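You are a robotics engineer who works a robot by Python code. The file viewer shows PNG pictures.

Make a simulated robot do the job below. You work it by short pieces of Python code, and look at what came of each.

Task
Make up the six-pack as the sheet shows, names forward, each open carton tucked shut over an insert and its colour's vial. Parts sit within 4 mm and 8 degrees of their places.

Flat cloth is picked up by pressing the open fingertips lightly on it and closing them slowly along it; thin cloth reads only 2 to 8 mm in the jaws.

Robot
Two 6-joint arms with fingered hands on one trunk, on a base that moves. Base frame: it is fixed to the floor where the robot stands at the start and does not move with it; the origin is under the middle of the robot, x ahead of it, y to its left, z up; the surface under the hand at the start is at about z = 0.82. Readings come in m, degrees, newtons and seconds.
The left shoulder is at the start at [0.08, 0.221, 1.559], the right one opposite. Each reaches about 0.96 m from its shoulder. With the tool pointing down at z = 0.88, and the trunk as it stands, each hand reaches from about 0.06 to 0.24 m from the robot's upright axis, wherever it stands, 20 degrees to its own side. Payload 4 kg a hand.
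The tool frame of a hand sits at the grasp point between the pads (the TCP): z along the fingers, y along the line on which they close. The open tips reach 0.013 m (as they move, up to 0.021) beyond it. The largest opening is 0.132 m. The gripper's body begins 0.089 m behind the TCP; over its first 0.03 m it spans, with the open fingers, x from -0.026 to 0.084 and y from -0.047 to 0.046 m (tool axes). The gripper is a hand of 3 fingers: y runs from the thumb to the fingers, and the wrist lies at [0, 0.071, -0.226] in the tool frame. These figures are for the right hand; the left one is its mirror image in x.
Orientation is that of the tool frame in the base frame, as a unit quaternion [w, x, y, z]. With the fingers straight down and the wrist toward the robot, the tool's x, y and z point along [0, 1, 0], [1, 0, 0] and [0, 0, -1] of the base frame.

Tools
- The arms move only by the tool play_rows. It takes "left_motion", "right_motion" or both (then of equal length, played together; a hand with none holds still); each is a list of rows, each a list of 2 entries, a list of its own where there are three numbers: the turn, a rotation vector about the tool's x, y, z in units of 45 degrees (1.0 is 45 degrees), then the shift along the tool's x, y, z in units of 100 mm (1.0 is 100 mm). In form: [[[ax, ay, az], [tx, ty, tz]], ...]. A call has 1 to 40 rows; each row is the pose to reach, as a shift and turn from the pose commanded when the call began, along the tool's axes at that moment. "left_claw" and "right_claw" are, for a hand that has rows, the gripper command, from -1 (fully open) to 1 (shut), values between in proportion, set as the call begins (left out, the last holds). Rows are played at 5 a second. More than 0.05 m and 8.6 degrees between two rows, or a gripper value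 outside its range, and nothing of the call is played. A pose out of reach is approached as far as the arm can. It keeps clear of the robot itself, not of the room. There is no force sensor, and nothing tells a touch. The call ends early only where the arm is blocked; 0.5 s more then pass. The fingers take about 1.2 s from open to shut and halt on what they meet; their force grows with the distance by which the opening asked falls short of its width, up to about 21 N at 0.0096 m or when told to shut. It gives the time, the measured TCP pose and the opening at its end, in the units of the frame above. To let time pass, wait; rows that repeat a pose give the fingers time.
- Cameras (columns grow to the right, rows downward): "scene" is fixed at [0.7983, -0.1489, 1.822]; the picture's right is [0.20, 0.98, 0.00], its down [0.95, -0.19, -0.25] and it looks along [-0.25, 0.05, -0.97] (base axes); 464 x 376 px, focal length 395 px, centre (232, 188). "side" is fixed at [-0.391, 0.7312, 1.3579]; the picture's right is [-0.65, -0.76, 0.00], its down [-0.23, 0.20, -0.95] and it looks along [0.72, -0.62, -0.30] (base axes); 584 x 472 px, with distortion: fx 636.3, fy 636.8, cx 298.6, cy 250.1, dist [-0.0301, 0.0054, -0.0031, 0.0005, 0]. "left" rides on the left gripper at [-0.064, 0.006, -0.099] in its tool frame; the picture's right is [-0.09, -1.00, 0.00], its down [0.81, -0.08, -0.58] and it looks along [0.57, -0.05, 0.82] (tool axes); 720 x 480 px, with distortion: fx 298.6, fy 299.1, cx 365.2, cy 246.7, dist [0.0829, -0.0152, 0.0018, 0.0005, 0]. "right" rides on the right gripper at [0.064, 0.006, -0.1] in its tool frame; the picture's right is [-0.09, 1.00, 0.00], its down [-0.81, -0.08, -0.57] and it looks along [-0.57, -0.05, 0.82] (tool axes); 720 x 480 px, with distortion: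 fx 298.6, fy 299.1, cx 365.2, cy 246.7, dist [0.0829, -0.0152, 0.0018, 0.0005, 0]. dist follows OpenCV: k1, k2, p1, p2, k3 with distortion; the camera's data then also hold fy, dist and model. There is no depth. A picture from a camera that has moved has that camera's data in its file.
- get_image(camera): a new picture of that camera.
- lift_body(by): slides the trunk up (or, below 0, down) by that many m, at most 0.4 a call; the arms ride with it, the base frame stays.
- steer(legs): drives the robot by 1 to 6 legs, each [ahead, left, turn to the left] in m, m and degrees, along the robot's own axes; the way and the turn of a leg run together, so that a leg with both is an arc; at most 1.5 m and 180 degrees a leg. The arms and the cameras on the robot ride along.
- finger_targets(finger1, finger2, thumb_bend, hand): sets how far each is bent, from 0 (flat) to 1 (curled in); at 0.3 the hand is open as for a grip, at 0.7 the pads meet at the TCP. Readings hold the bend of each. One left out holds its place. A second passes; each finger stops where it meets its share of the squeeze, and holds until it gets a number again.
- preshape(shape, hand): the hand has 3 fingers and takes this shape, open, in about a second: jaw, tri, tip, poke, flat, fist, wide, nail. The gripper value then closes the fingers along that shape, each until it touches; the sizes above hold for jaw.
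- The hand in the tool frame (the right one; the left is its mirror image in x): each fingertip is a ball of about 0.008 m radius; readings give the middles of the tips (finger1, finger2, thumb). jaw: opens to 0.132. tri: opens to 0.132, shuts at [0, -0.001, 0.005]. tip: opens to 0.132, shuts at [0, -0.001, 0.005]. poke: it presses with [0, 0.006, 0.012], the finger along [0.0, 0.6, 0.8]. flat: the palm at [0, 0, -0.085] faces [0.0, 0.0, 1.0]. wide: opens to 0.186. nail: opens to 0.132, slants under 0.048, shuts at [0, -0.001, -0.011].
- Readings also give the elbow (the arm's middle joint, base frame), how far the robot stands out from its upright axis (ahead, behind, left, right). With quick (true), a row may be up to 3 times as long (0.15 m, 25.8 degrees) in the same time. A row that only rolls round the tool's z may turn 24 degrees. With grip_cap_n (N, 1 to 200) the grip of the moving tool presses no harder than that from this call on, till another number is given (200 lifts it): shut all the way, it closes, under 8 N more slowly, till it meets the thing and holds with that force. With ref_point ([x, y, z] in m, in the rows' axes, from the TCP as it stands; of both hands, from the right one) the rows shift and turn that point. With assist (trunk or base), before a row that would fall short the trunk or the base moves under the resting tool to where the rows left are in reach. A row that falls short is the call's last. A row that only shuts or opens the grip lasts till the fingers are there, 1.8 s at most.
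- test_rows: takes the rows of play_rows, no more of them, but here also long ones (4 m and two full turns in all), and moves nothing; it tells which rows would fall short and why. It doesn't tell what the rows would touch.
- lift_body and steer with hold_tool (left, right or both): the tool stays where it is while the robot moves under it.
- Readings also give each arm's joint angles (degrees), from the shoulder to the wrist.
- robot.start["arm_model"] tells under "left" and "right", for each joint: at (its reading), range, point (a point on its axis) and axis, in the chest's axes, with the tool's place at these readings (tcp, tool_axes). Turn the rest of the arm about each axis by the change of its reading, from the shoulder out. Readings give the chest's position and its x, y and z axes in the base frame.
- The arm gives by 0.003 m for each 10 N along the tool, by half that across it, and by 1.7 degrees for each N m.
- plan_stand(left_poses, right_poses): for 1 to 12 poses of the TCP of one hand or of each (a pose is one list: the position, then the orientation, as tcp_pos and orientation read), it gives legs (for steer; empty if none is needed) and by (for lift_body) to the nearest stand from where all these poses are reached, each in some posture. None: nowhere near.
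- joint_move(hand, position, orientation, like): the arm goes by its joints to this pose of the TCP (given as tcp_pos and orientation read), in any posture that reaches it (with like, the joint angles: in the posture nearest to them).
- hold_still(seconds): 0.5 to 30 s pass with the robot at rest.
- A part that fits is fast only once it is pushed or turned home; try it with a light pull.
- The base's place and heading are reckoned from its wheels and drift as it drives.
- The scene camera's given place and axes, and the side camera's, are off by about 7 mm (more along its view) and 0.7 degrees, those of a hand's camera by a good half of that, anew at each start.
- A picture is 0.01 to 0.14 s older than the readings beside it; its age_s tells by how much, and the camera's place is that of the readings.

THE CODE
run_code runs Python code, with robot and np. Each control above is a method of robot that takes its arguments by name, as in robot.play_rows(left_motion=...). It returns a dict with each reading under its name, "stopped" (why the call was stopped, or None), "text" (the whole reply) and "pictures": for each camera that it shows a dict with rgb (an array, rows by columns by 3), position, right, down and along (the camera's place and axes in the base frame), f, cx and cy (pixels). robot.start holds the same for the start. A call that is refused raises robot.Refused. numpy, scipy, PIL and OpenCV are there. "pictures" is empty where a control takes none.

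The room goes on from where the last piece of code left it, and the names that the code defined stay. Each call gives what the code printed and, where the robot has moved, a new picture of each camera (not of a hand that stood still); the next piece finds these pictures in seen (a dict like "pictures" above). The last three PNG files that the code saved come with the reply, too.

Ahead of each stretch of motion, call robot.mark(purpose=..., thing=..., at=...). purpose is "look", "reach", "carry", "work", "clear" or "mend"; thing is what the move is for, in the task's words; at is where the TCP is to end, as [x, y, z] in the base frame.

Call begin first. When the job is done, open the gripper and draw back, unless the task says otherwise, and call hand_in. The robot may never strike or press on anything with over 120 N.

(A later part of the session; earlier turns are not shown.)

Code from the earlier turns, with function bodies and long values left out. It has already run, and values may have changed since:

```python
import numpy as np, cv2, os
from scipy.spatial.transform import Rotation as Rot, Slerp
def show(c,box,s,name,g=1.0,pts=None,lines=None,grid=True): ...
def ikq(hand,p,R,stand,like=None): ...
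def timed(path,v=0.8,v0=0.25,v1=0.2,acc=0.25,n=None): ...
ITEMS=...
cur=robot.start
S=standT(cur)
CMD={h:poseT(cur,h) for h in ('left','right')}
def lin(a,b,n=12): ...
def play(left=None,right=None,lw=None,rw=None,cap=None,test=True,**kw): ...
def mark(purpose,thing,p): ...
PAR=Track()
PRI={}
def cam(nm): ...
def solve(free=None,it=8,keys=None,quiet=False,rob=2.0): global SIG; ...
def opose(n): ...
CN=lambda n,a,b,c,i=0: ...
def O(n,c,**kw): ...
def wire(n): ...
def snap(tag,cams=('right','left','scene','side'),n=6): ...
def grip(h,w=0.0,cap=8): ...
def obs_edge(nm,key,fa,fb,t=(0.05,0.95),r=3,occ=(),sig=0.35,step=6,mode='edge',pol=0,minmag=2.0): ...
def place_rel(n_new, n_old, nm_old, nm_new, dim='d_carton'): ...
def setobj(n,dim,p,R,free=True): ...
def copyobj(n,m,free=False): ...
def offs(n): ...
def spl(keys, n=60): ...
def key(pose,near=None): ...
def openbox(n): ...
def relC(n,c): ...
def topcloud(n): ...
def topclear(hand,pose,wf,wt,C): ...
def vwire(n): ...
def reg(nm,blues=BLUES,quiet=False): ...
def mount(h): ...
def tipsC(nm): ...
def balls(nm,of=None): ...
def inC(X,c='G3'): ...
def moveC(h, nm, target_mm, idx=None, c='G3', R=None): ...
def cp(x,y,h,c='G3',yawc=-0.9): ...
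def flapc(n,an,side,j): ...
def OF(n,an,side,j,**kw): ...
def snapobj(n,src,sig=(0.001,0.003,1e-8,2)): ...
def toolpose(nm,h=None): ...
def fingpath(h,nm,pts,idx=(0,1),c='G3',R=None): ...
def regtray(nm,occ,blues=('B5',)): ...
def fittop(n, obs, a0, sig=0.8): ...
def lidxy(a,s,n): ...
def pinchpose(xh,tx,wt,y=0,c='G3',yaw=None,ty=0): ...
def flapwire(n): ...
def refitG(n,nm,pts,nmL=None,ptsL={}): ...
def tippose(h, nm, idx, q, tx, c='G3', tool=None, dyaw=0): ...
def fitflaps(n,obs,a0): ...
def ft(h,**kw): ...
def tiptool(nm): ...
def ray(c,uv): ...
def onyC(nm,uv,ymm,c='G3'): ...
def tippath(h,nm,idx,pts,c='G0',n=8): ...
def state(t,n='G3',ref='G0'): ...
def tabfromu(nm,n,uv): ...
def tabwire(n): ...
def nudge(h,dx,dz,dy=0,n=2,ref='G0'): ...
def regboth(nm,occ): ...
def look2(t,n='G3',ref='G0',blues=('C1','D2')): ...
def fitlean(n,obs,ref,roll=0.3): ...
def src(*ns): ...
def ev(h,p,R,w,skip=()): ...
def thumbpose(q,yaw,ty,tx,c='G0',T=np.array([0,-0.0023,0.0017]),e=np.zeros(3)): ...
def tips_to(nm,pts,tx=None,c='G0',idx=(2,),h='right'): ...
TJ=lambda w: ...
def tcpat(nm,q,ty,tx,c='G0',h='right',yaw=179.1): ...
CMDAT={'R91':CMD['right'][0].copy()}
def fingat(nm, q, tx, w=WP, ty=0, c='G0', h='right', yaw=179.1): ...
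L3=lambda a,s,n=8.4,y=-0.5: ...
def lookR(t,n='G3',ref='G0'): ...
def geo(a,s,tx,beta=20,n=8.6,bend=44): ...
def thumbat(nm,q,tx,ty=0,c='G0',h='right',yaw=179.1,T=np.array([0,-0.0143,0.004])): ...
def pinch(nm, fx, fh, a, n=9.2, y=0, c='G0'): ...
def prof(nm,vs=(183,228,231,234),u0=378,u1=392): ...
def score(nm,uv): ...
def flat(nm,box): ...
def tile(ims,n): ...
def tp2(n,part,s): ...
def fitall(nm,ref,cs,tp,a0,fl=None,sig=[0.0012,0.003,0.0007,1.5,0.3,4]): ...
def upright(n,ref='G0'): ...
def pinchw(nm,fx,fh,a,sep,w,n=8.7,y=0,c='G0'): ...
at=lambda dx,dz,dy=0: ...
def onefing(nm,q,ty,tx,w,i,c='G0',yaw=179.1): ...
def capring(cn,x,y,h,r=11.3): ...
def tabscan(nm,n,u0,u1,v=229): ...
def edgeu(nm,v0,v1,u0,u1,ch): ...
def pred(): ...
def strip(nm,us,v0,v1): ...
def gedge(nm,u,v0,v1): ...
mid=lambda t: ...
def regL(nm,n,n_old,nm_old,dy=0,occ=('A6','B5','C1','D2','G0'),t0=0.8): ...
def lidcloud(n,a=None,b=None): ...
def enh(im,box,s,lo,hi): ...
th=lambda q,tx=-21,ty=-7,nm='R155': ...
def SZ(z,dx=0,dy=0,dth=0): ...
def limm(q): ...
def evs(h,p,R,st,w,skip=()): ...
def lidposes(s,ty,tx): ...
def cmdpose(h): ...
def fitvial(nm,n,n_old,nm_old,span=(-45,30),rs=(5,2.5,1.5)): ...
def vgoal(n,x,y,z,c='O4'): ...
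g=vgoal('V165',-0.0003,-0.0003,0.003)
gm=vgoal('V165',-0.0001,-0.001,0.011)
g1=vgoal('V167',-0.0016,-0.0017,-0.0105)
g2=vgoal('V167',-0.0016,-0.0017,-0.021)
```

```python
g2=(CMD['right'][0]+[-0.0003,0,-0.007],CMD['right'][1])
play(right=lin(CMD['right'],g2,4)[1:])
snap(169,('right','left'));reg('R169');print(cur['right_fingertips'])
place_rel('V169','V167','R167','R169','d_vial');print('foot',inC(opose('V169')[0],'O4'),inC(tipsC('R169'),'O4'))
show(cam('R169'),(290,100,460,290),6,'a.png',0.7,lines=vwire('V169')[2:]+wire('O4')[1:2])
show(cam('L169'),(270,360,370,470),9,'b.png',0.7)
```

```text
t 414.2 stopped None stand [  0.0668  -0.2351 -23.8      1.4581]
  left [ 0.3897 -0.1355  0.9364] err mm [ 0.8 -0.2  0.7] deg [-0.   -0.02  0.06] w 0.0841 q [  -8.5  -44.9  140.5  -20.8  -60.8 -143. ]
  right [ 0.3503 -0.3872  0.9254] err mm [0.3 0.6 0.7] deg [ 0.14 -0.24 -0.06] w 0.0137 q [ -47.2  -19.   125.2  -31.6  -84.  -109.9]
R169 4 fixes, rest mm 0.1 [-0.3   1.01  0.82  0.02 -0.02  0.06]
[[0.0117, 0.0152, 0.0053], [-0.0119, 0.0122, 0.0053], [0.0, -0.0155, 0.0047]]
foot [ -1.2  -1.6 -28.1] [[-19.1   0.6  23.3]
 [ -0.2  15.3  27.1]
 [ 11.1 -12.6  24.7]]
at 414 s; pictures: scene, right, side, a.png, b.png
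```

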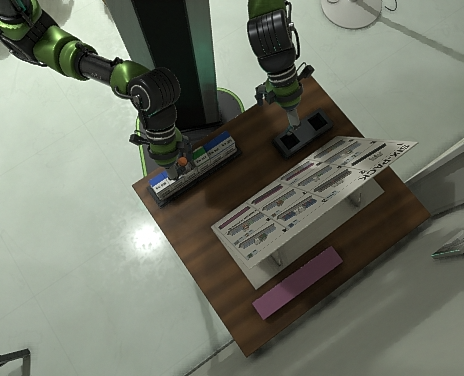

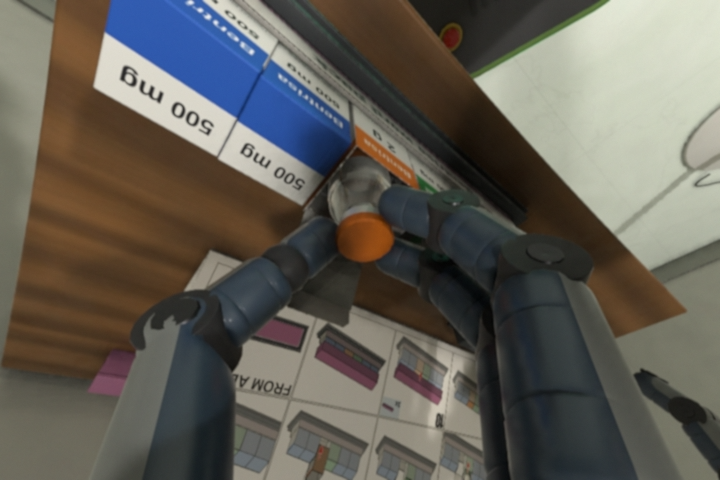

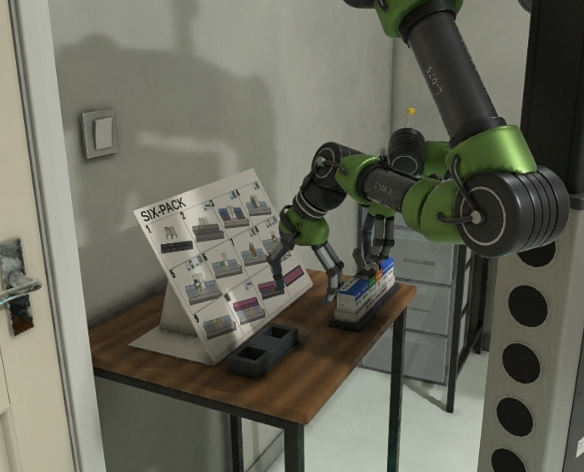

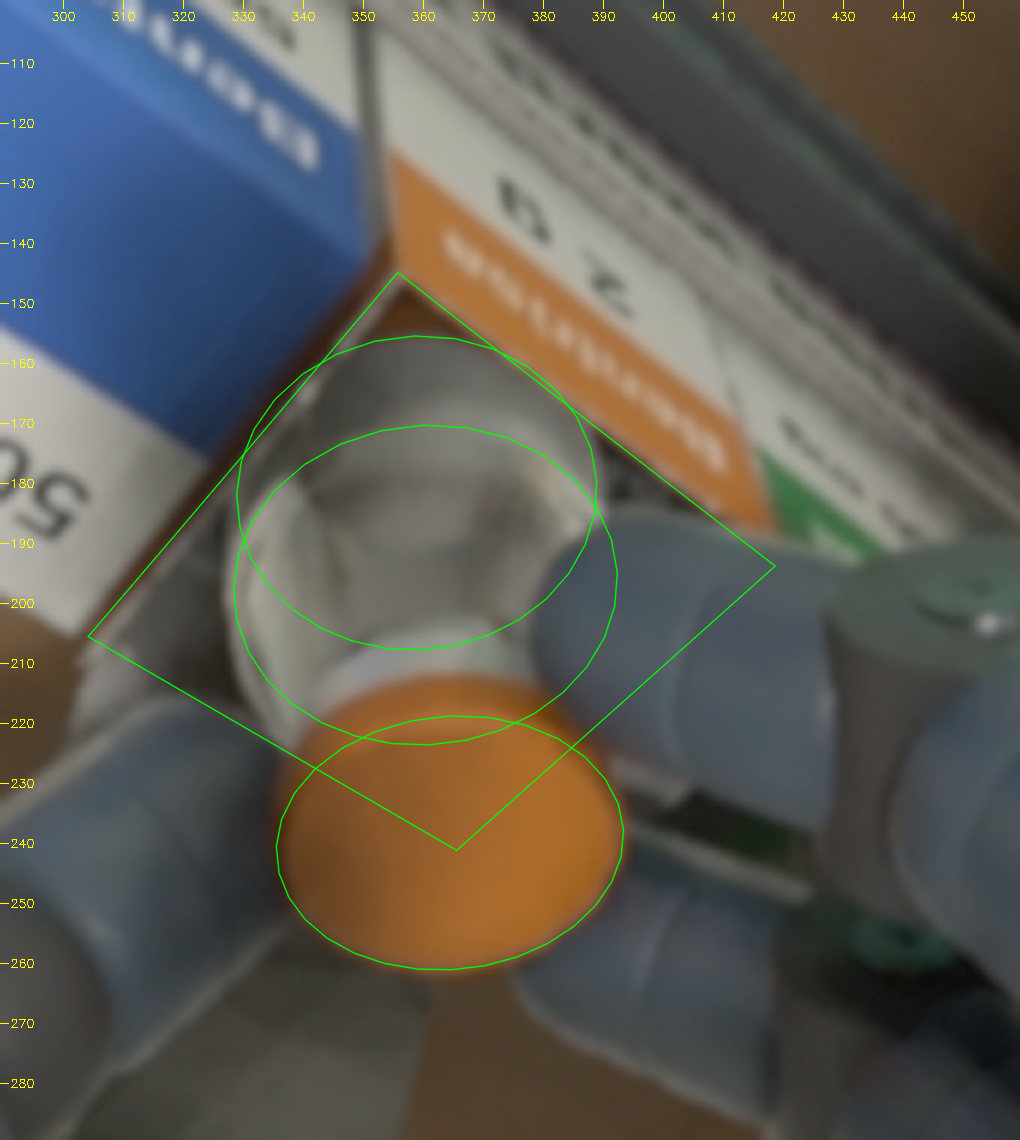

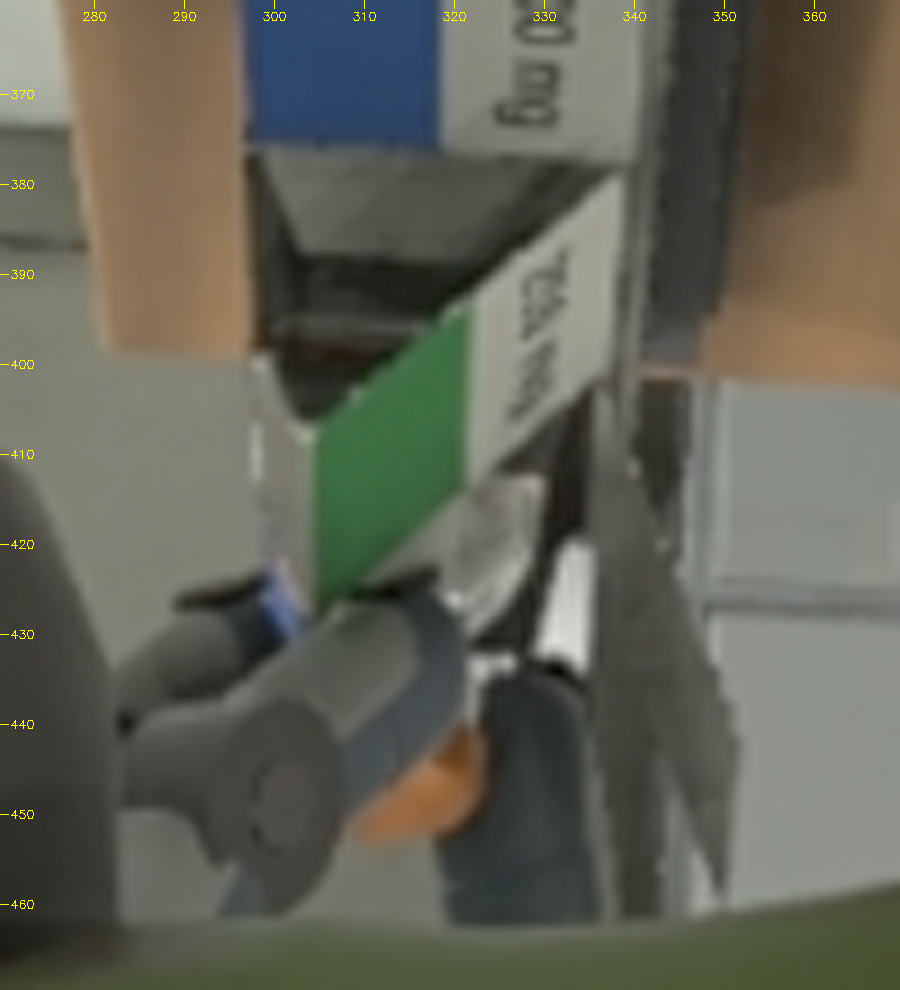

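```python
g2=(CMD['right'][0]+[0.0,0,-0.008],CMD['right'][1])
play(right=lin(CMD['right'],g2,4)[1:])
snap(170,('right','left'));reg('R170');print(cur['right_fingertips'])
place_rel('V170','V167','R167','R170','d_vial');print('foot',inC(opose('V170')[0],'O4'),inC(tipsC('R170'),'O4'))
show(cam('R170'),(280,110,460,300),5.5,'a.png',0.7,lines=vwire('V170')[2:]+wire('O4')[1:2])
show(cam('L170'),(270,360,370,470),9,'b.png',0.7)
```

```text
t 415.1 stopped None stand [  0.0668  -0.2351 -23.8      1.4581]
  left [ 0.3897 -0.1355  0.9364] err mm [ 0.8 -0.2  0.7] deg [-0.   -0.02  0.06] w 0.0841 q [  -8.5  -44.9  140.5  -20.8  -60.8 -143. ]
  right [ 0.3512 -0.3874  0.9163] err mm [ 1.2  0.4 -0.4] deg [ 0.14 -0.24 -0.06] w 0.0137 q [ -47.3  -19.   123.8  -31.7  -82.8 -109.1]
R170 4 fixes, rest mm 0.1 [ 0.13  0.41  0.57  0.   -0.02  0.03]
[[0.0117, 0.0152, 0.0053], [-0.0119, 0.0122, 0.0053], [0.0, -0.0155, 0.0047]]
foot [ -0.6  -1.1 -36.7] [[-18.5   1.1  14.6]
 [  0.4  15.8  18.4]
 [ 11.7 -12.1  16. ]]
at 415 s; pictures: scene, right, side, a.png, b.png
```

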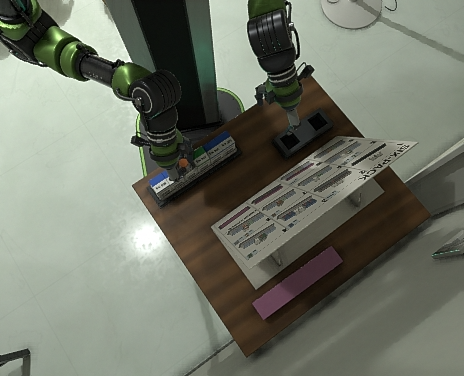

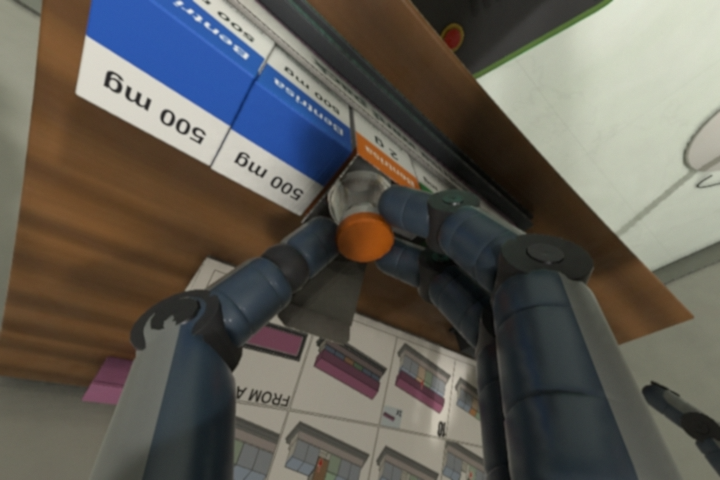

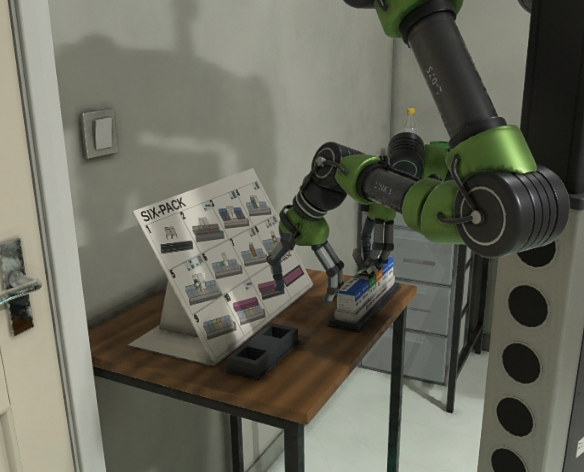

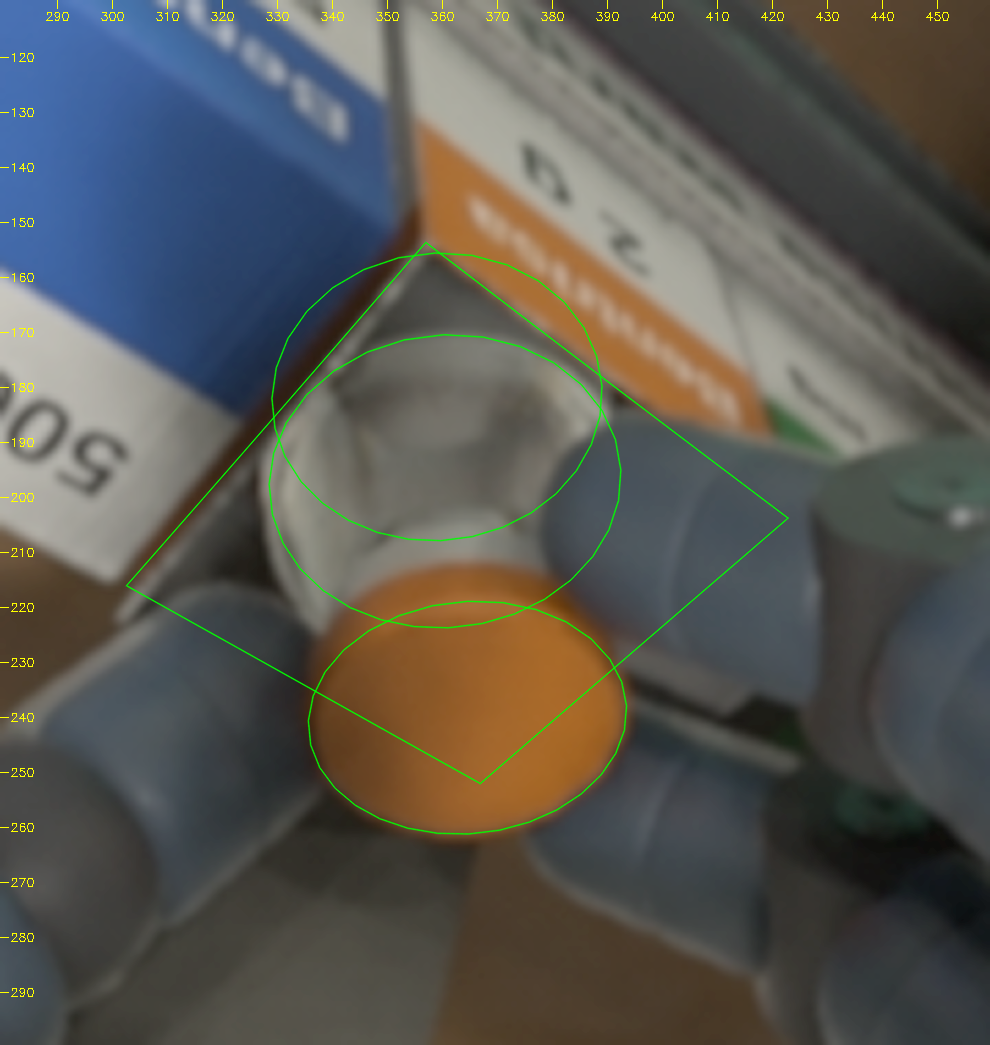

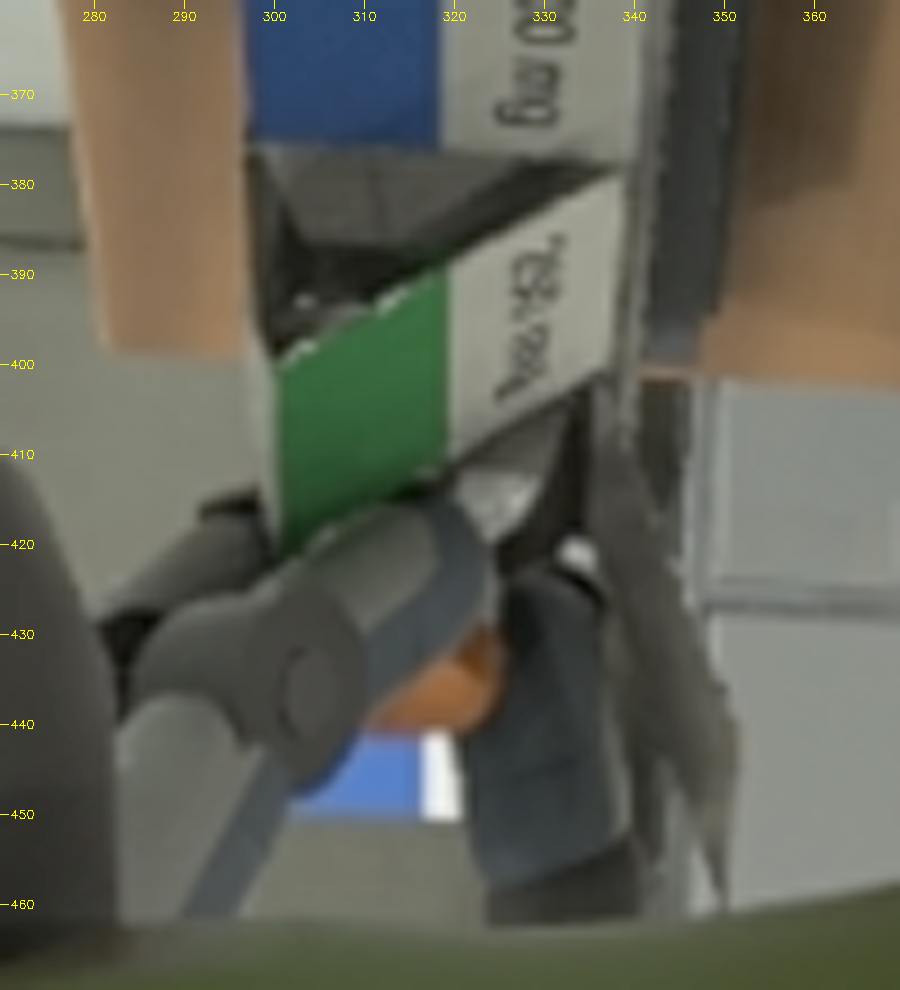

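```python
mark('clear','orange vial',CMD['right'][0]+[0,0,0.035])
grip('right',0.0225,6)
snap(171,('right','left','scene'));reg('R171');CMDAT['R171']=CMD['right'][0].copy();print(cur['right_fingertips'])
pc0,Rc0=opose('O4');setobj('VOin','d_vial',pc0+Rc0@[-0.001,-0.001,0.0025],np.eye(3),False)
show(cam('R171'),(280,110,460,300),5.5,'a.png',0.6,lines=vwire('VOin')[-1:]+wire('O4')[1:2])
show(cam('L171'),(270,360,370,470),9,'b.png',0.7)
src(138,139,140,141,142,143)
```

```text
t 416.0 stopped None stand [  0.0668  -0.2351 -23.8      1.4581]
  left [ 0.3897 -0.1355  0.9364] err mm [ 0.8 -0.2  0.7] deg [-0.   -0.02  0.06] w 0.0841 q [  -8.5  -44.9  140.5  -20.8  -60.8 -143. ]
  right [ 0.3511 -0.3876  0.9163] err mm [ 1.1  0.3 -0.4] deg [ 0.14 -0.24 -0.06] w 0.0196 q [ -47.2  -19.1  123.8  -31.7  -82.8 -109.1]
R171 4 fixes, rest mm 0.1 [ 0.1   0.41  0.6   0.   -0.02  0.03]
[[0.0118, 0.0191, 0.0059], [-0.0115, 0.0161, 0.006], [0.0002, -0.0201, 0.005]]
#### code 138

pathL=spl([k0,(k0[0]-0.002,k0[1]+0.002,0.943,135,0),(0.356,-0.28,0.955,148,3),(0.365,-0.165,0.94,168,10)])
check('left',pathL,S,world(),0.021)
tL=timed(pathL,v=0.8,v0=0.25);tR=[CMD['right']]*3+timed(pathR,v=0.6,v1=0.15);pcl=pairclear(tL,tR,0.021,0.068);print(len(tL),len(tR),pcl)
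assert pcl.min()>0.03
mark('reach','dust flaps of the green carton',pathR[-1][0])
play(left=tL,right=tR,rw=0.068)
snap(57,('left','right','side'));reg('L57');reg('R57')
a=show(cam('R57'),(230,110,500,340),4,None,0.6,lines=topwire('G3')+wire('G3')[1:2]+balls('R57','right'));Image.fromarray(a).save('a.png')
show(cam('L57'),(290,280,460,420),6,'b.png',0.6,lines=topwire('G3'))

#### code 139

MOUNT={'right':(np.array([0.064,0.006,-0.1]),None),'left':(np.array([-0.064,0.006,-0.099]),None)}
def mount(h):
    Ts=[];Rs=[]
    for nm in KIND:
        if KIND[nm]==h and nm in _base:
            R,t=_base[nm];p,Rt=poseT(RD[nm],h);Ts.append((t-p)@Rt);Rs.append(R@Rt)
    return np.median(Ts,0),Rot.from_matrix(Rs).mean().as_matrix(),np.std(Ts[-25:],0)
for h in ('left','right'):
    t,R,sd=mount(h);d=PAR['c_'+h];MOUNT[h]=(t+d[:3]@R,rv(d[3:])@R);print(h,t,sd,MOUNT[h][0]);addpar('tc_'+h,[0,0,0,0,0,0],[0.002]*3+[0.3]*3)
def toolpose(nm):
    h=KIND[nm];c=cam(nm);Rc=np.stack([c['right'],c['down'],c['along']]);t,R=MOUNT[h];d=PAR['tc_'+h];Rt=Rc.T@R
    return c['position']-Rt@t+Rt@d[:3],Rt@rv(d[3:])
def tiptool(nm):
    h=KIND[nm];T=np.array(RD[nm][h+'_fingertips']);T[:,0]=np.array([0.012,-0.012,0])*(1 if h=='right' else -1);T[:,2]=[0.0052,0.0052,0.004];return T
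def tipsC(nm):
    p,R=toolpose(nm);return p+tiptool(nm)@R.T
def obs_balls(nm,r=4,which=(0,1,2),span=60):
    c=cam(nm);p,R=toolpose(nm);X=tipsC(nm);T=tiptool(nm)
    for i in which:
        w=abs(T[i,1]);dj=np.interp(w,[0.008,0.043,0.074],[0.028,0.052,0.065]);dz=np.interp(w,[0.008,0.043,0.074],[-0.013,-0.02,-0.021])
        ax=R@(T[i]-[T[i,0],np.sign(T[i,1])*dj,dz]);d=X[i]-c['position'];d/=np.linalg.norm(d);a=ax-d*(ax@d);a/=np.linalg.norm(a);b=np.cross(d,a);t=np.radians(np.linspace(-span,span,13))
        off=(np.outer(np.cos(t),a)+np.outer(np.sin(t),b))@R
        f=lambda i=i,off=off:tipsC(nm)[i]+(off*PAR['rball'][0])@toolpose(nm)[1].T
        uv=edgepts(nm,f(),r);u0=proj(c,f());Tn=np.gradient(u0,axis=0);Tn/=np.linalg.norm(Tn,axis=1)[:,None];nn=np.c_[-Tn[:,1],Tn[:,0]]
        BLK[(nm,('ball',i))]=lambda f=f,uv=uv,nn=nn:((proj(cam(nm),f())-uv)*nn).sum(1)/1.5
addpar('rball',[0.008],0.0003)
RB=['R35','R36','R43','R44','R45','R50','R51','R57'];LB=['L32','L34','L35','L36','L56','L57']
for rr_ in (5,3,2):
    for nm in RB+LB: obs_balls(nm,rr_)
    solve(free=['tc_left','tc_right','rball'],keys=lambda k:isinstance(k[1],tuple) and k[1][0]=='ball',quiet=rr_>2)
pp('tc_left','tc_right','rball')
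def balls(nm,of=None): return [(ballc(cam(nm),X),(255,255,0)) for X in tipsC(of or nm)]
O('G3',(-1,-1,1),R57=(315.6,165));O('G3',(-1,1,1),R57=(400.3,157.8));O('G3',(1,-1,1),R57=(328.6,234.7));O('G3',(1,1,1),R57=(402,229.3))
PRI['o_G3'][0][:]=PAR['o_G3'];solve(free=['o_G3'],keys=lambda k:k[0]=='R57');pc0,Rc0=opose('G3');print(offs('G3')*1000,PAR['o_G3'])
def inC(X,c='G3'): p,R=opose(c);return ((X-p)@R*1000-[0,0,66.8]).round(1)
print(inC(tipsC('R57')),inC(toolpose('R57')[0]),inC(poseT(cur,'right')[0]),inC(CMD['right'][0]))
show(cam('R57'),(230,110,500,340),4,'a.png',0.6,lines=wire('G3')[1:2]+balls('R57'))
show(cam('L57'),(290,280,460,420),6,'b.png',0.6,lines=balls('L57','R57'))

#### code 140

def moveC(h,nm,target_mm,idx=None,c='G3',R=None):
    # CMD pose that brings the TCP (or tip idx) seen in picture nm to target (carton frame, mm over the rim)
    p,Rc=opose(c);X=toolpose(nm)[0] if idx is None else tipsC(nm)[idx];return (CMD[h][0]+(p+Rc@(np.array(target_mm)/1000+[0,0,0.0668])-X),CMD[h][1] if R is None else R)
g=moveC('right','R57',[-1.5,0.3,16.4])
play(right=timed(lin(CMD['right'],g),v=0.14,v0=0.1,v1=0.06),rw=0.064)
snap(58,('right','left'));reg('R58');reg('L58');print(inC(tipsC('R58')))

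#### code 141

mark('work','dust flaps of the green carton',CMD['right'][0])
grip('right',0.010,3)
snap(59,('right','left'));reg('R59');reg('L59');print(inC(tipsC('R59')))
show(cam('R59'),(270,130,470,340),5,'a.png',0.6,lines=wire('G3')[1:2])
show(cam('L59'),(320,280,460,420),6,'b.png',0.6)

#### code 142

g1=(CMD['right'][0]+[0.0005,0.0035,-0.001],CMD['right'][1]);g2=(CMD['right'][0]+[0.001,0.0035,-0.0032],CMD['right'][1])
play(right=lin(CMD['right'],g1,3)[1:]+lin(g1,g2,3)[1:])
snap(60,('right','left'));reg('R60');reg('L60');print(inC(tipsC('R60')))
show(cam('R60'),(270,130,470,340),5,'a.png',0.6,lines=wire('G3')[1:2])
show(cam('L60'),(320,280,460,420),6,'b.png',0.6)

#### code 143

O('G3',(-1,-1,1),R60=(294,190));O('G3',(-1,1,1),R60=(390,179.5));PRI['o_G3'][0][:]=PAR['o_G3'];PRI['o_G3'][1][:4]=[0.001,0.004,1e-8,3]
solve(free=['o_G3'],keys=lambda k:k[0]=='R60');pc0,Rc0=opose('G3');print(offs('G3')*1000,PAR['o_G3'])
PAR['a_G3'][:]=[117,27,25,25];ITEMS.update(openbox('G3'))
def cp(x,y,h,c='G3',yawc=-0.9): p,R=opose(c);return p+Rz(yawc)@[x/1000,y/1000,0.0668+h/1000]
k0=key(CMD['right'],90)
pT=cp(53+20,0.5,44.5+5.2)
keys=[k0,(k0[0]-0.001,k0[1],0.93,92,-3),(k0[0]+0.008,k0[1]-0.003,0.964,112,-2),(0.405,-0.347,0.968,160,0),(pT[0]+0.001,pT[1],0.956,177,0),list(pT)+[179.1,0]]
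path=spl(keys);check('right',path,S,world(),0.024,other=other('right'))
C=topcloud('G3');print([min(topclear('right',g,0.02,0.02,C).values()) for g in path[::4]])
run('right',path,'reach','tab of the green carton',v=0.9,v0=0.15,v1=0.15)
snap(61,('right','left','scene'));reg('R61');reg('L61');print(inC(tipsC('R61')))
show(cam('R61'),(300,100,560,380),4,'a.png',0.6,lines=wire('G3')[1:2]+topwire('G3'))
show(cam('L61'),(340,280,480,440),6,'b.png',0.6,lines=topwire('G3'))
at 416 s; pictures: scene, right, side, a.png, b.png
```

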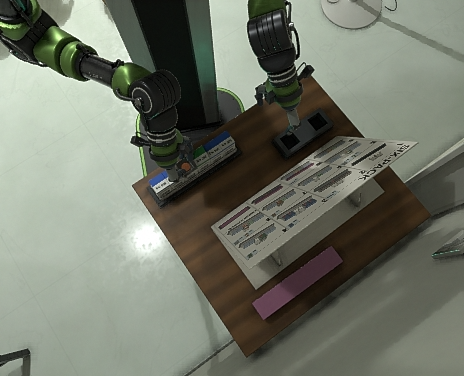

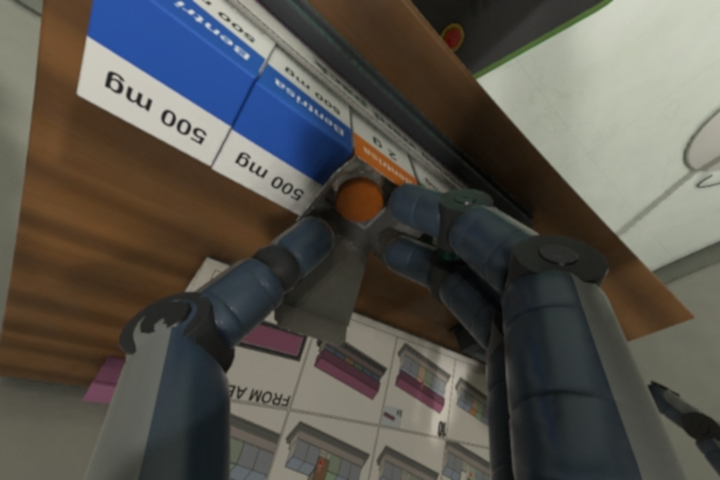

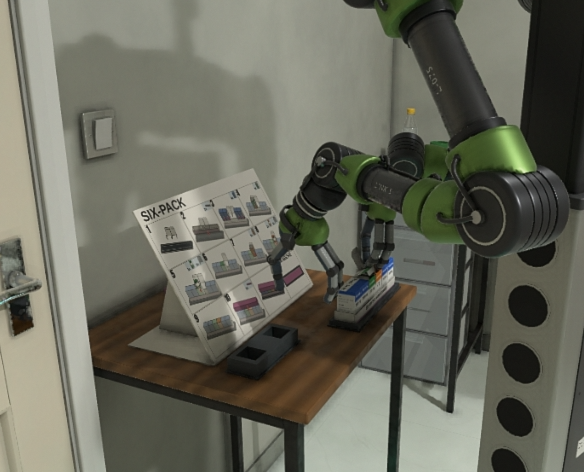

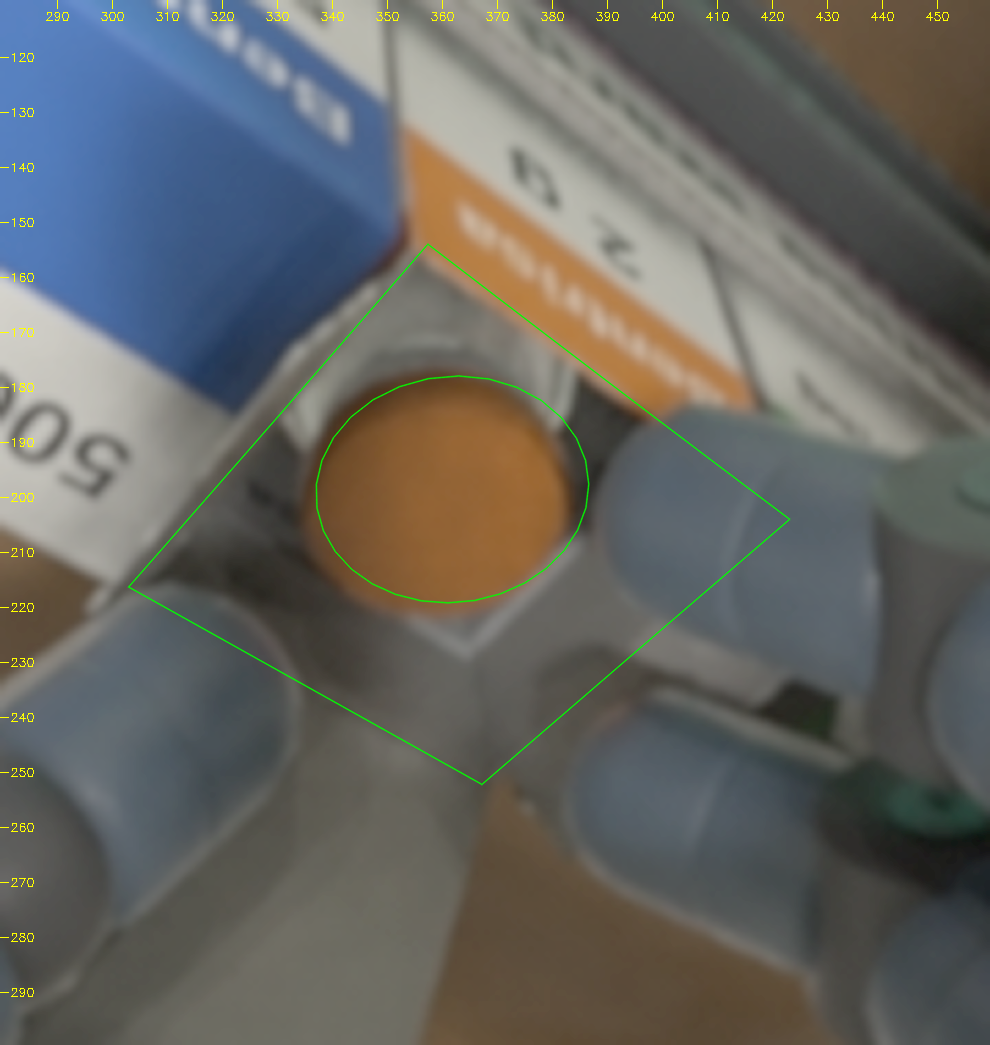

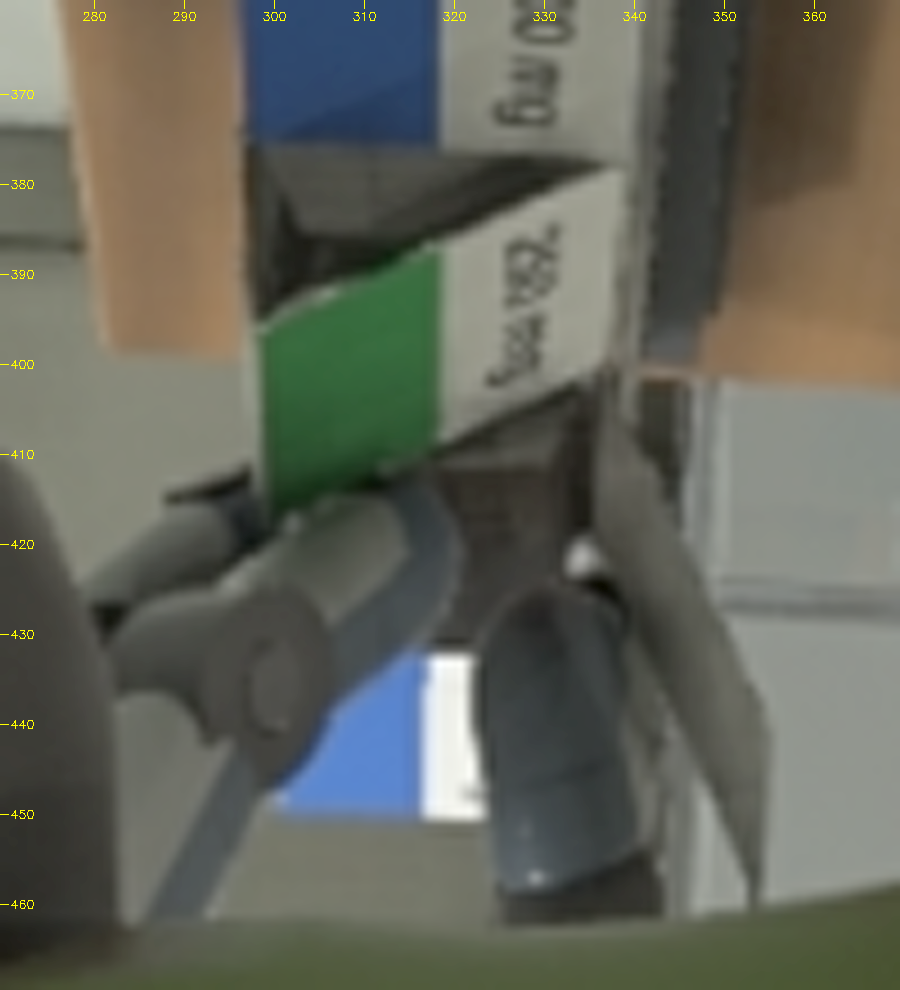

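```python
PRI['o_O4'][0][:]=PAR['o_O4'];PRI['o_O4'][1][:]=[0.001,0.002,1e-8,1,1e-8,1e-8]
O('O4',(-1,-1,1),R171=(354,155.5))
for rr_ in (3,1.5):
    obs_edge('R171',('O4','v',-1,-1),CN('O4',-1,-1,0),CN('O4',-1,-1,1),r=rr_+1,t=(0.5,0.97),step=3)
    obs_edge('R171',('O4','front'),CN('O4',-1,-1,1),CN('O4',-1,1,1),r=rr_,t=(0.08,0.55))
    solve(free=['o_O4'],keys=lambda k:k[0]=='R171' and (k[1]=='O4' or k[1][0]=='O4'),quiet=rr_>1.6)
print(offs('O4')*1000,PAR['o_O4']);copyobj('O0','O4');ITEMS.update(openbox('O4'))
for yaw in (90,95,100):
    for ty in (-5,-8,-11):
        print(yaw,ty,[ikq('right',*tcpat('R171',q,ty,0,c='O0',yaw=yaw),S)[4].round(1) for q in ((8,0,41),(-1.5,0,17))],end='; ')
    print()
```

```text
cost 9 blocks 3 bad []
[  0.5783 -20.6044   3.0807] [ 0.3518 -0.3853  0.0083 -0.8603  0.      0.    ]
90 -5 [np.float64(-119.2), np.float64(-116.7)]; 90 -8 [np.float64(-117.4), np.float64(-114.9)]; 90 -11 [np.float64(-115.5), np.float64(-113.1)]; 
95 -5 [np.float64(-116.1), np.float64(-113.6)]; 95 -8 [np.float64(-114.1), np.float64(-111.6)]; 95 -11 [np.float64(-112.1), np.float64(-109.6)]; 
100 -5 [np.float64(-112.9), np.float64(-110.4)]; 100 -8 [np.float64(-110.8), np.float64(-108.2)]; 100 -11 [np.float64(-108.6), np.float64(-106.1)];
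at 416 s; pictures: none, as the robot has not moved
```

```python
T_=lambda q,ty=-7,tx=-2,yaw=98,nm='R171':tcpat(nm,q,ty,tx,c='O0',yaw=yaw)
k0=key(CMD['right'],120)
p1=spl([k0,[k0[0]-0.001,k0[1],k0[2]+0.013,131,k0[4],k0[5]],key(T_((3,0,41),-8,-2,112),100),key(T_((8.5,0,42)),100)])
C=topcloud('O4');C['lid']=lidcloud('O4');C.pop('tab');e=toolpose('R171')[0]-CMDAT['R171']
print([topclear('right',(g[0]+e,g[1]),0.019,0.02,C)['lid'] for g in p1[::6]])
mark('reach','dust flaps of the orange carton',T_((0,0,16.2))[0])
play(right=timed(p1,v=0.8,v0=0.2,v1=0.3))
rows=[T_(q) for q in ((9,0,41),(9.5,0,38),(9.5,0,33),(9,0,28),(7.5,0,24),(4.5,0,20.5),(1.5,0,18),(0,0,16.6))]
print([topclear('right',(g[0]+e,g[1]),0.04,0.041,C)['lid'] for g in rows])
play(right=rows,rw=0.064)
snap(172,('right','left'));reg('R172');CMDAT['R172']=CMD['right'][0].copy();print(inC(tipsC('R172'),'O0'))
show(cam('R172'),(200,110,500,350),3.8,'a.png',0.6,lines=wire('O4')[1:2]+wire('G0')[1:2])
show(cam('L172'),(270,360,370,470),9,'b.png',0.7)
```

```text
[3.0, 8.9, 11.3, 12.7, 13.7, 14.5, 14.9, 15.1, 15.1, 12.4]
t 418.3 stopped None stand [  0.0668  -0.2351 -23.8      1.4581]
  left [ 0.39   -0.1353  0.9363] err mm [ 1.1 -0.   0.6] deg [-0.   -0.02  0.06] w 0.0841 q [  -8.5  -44.9  140.5  -20.8  -60.8 -143. ]
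  right [ 0.3603 -0.3849  0.938 ] err mm [1.6 1.3 0.1] deg [-0.18  0.01  0.08] w 0.0209 q [ -51.7   -9.5  119.6  -41.6 -112.1  -83.5]
[20.3, 19.2, 17.9, 17.0, 16.7, 17.3, 18.2, 18.6]
t 420.2 stopped None stand [  0.0668  -0.2351 -23.8      1.4581]
  left [ 0.3898 -0.1354  0.9364] err mm [ 0.9 -0.1  0.7] deg [-0.   -0.02  0.06] w 0.0841 q [  -8.5  -44.9  140.5  -20.8  -60.8 -143. ]
  right [ 0.3508 -0.3857  0.9139] err mm [0.6 0.3 1.4] deg [-0.07 -0.01  0.09] w 0.0629 q [ -52.5  -11.4  117.1  -40.5 -109.3  -79.9]
R172 2 fixes, rest mm 0.1 [ 0.66  1.62  0.71  0.06 -0.04  0.04]
[[-17.3  38.   13.3]
 [  6.4  41.3  14.8]
 [  7.1 -39.6  11. ]]
at 420 s; pictures: scene, right, side, a.png, b.png
```

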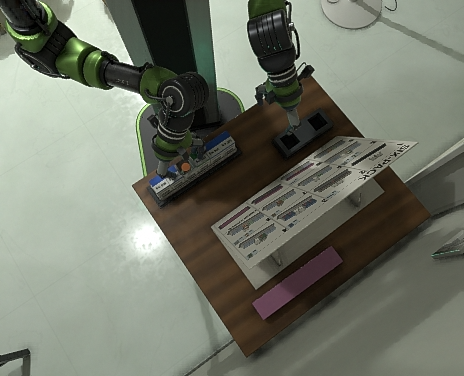

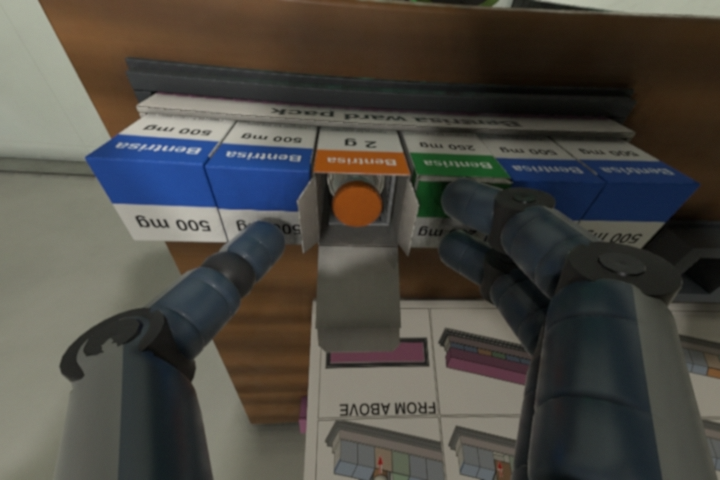

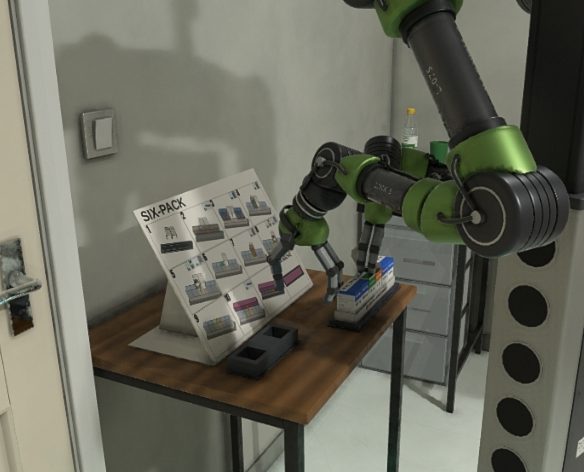

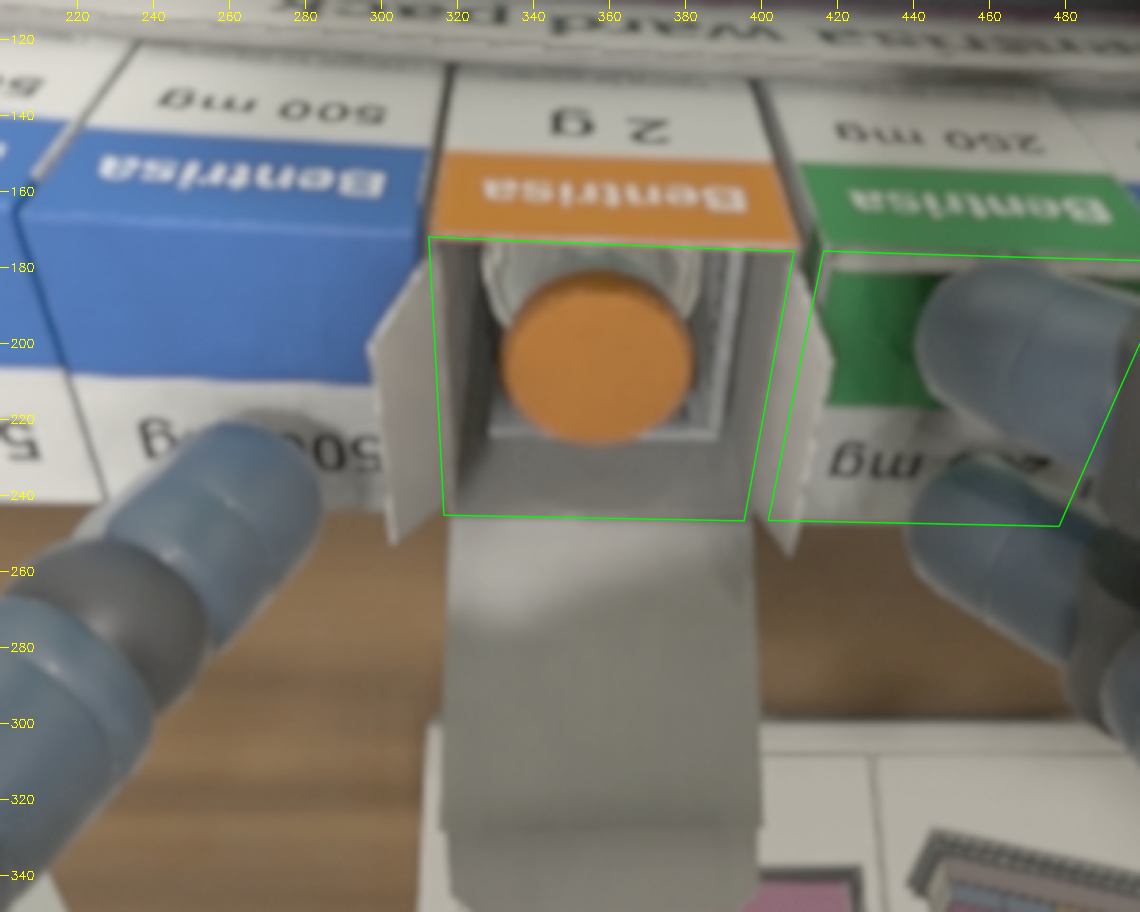

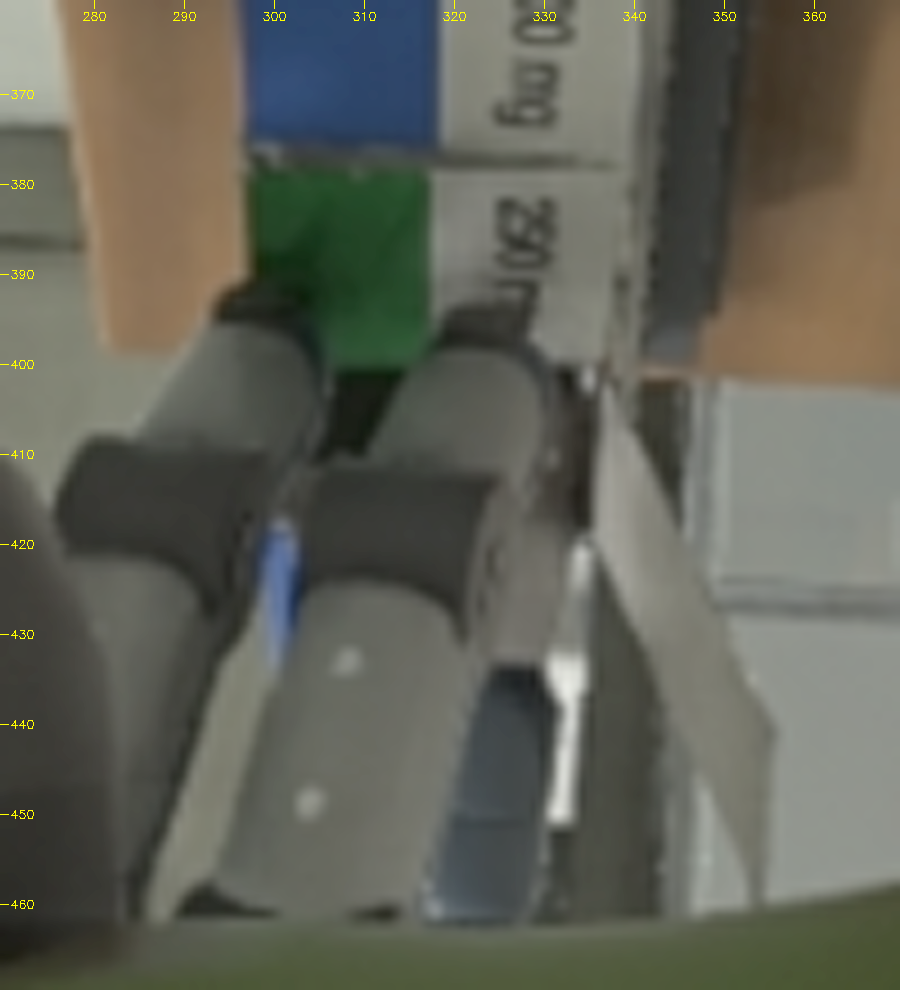

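```python
mark('work','dust flaps of the orange carton',CMD['right'][0])
grip('right',0.009,3)
snap(173,('right','left'));reg('R173');CMDAT['R173']=CMD['right'][0].copy();print(inC(tipsC('R173'),'O0'))
show(cam('R173'),(260,130,470,330),5,'a.png',0.6,lines=wire('O4')[1:2]+wire('G0')[1:2])
show(cam('L173'),(270,360,370,470),9,'b.png',0.7)
```

```text
t 421.4 stopped None stand [  0.0668  -0.2351 -23.8      1.4581]
  left [ 0.3898 -0.1355  0.9364] err mm [ 0.9 -0.2  0.7] deg [-0.   -0.02  0.06] w 0.0841 q [  -8.5  -44.9  140.5  -20.8  -60.8 -143. ]
  right [ 0.3506 -0.3854  0.9139] err mm [0.4 0.6 1.4] deg [-0.06 -0.   -0.02] w 0.017 q [ -52.5  -11.4  117.1  -40.5 -109.3  -79.9]
R173 5 fixes, rest mm 0.1 [ 0.5   1.33  1.19  0.04 -0.02  0.17]
[[-13.8  15.5  11.7]
 [  9.8  18.7  14.5]
 [  3.  -14.6  12.9]]
at 422 s; pictures: scene, right, side, a.png, b.png
```

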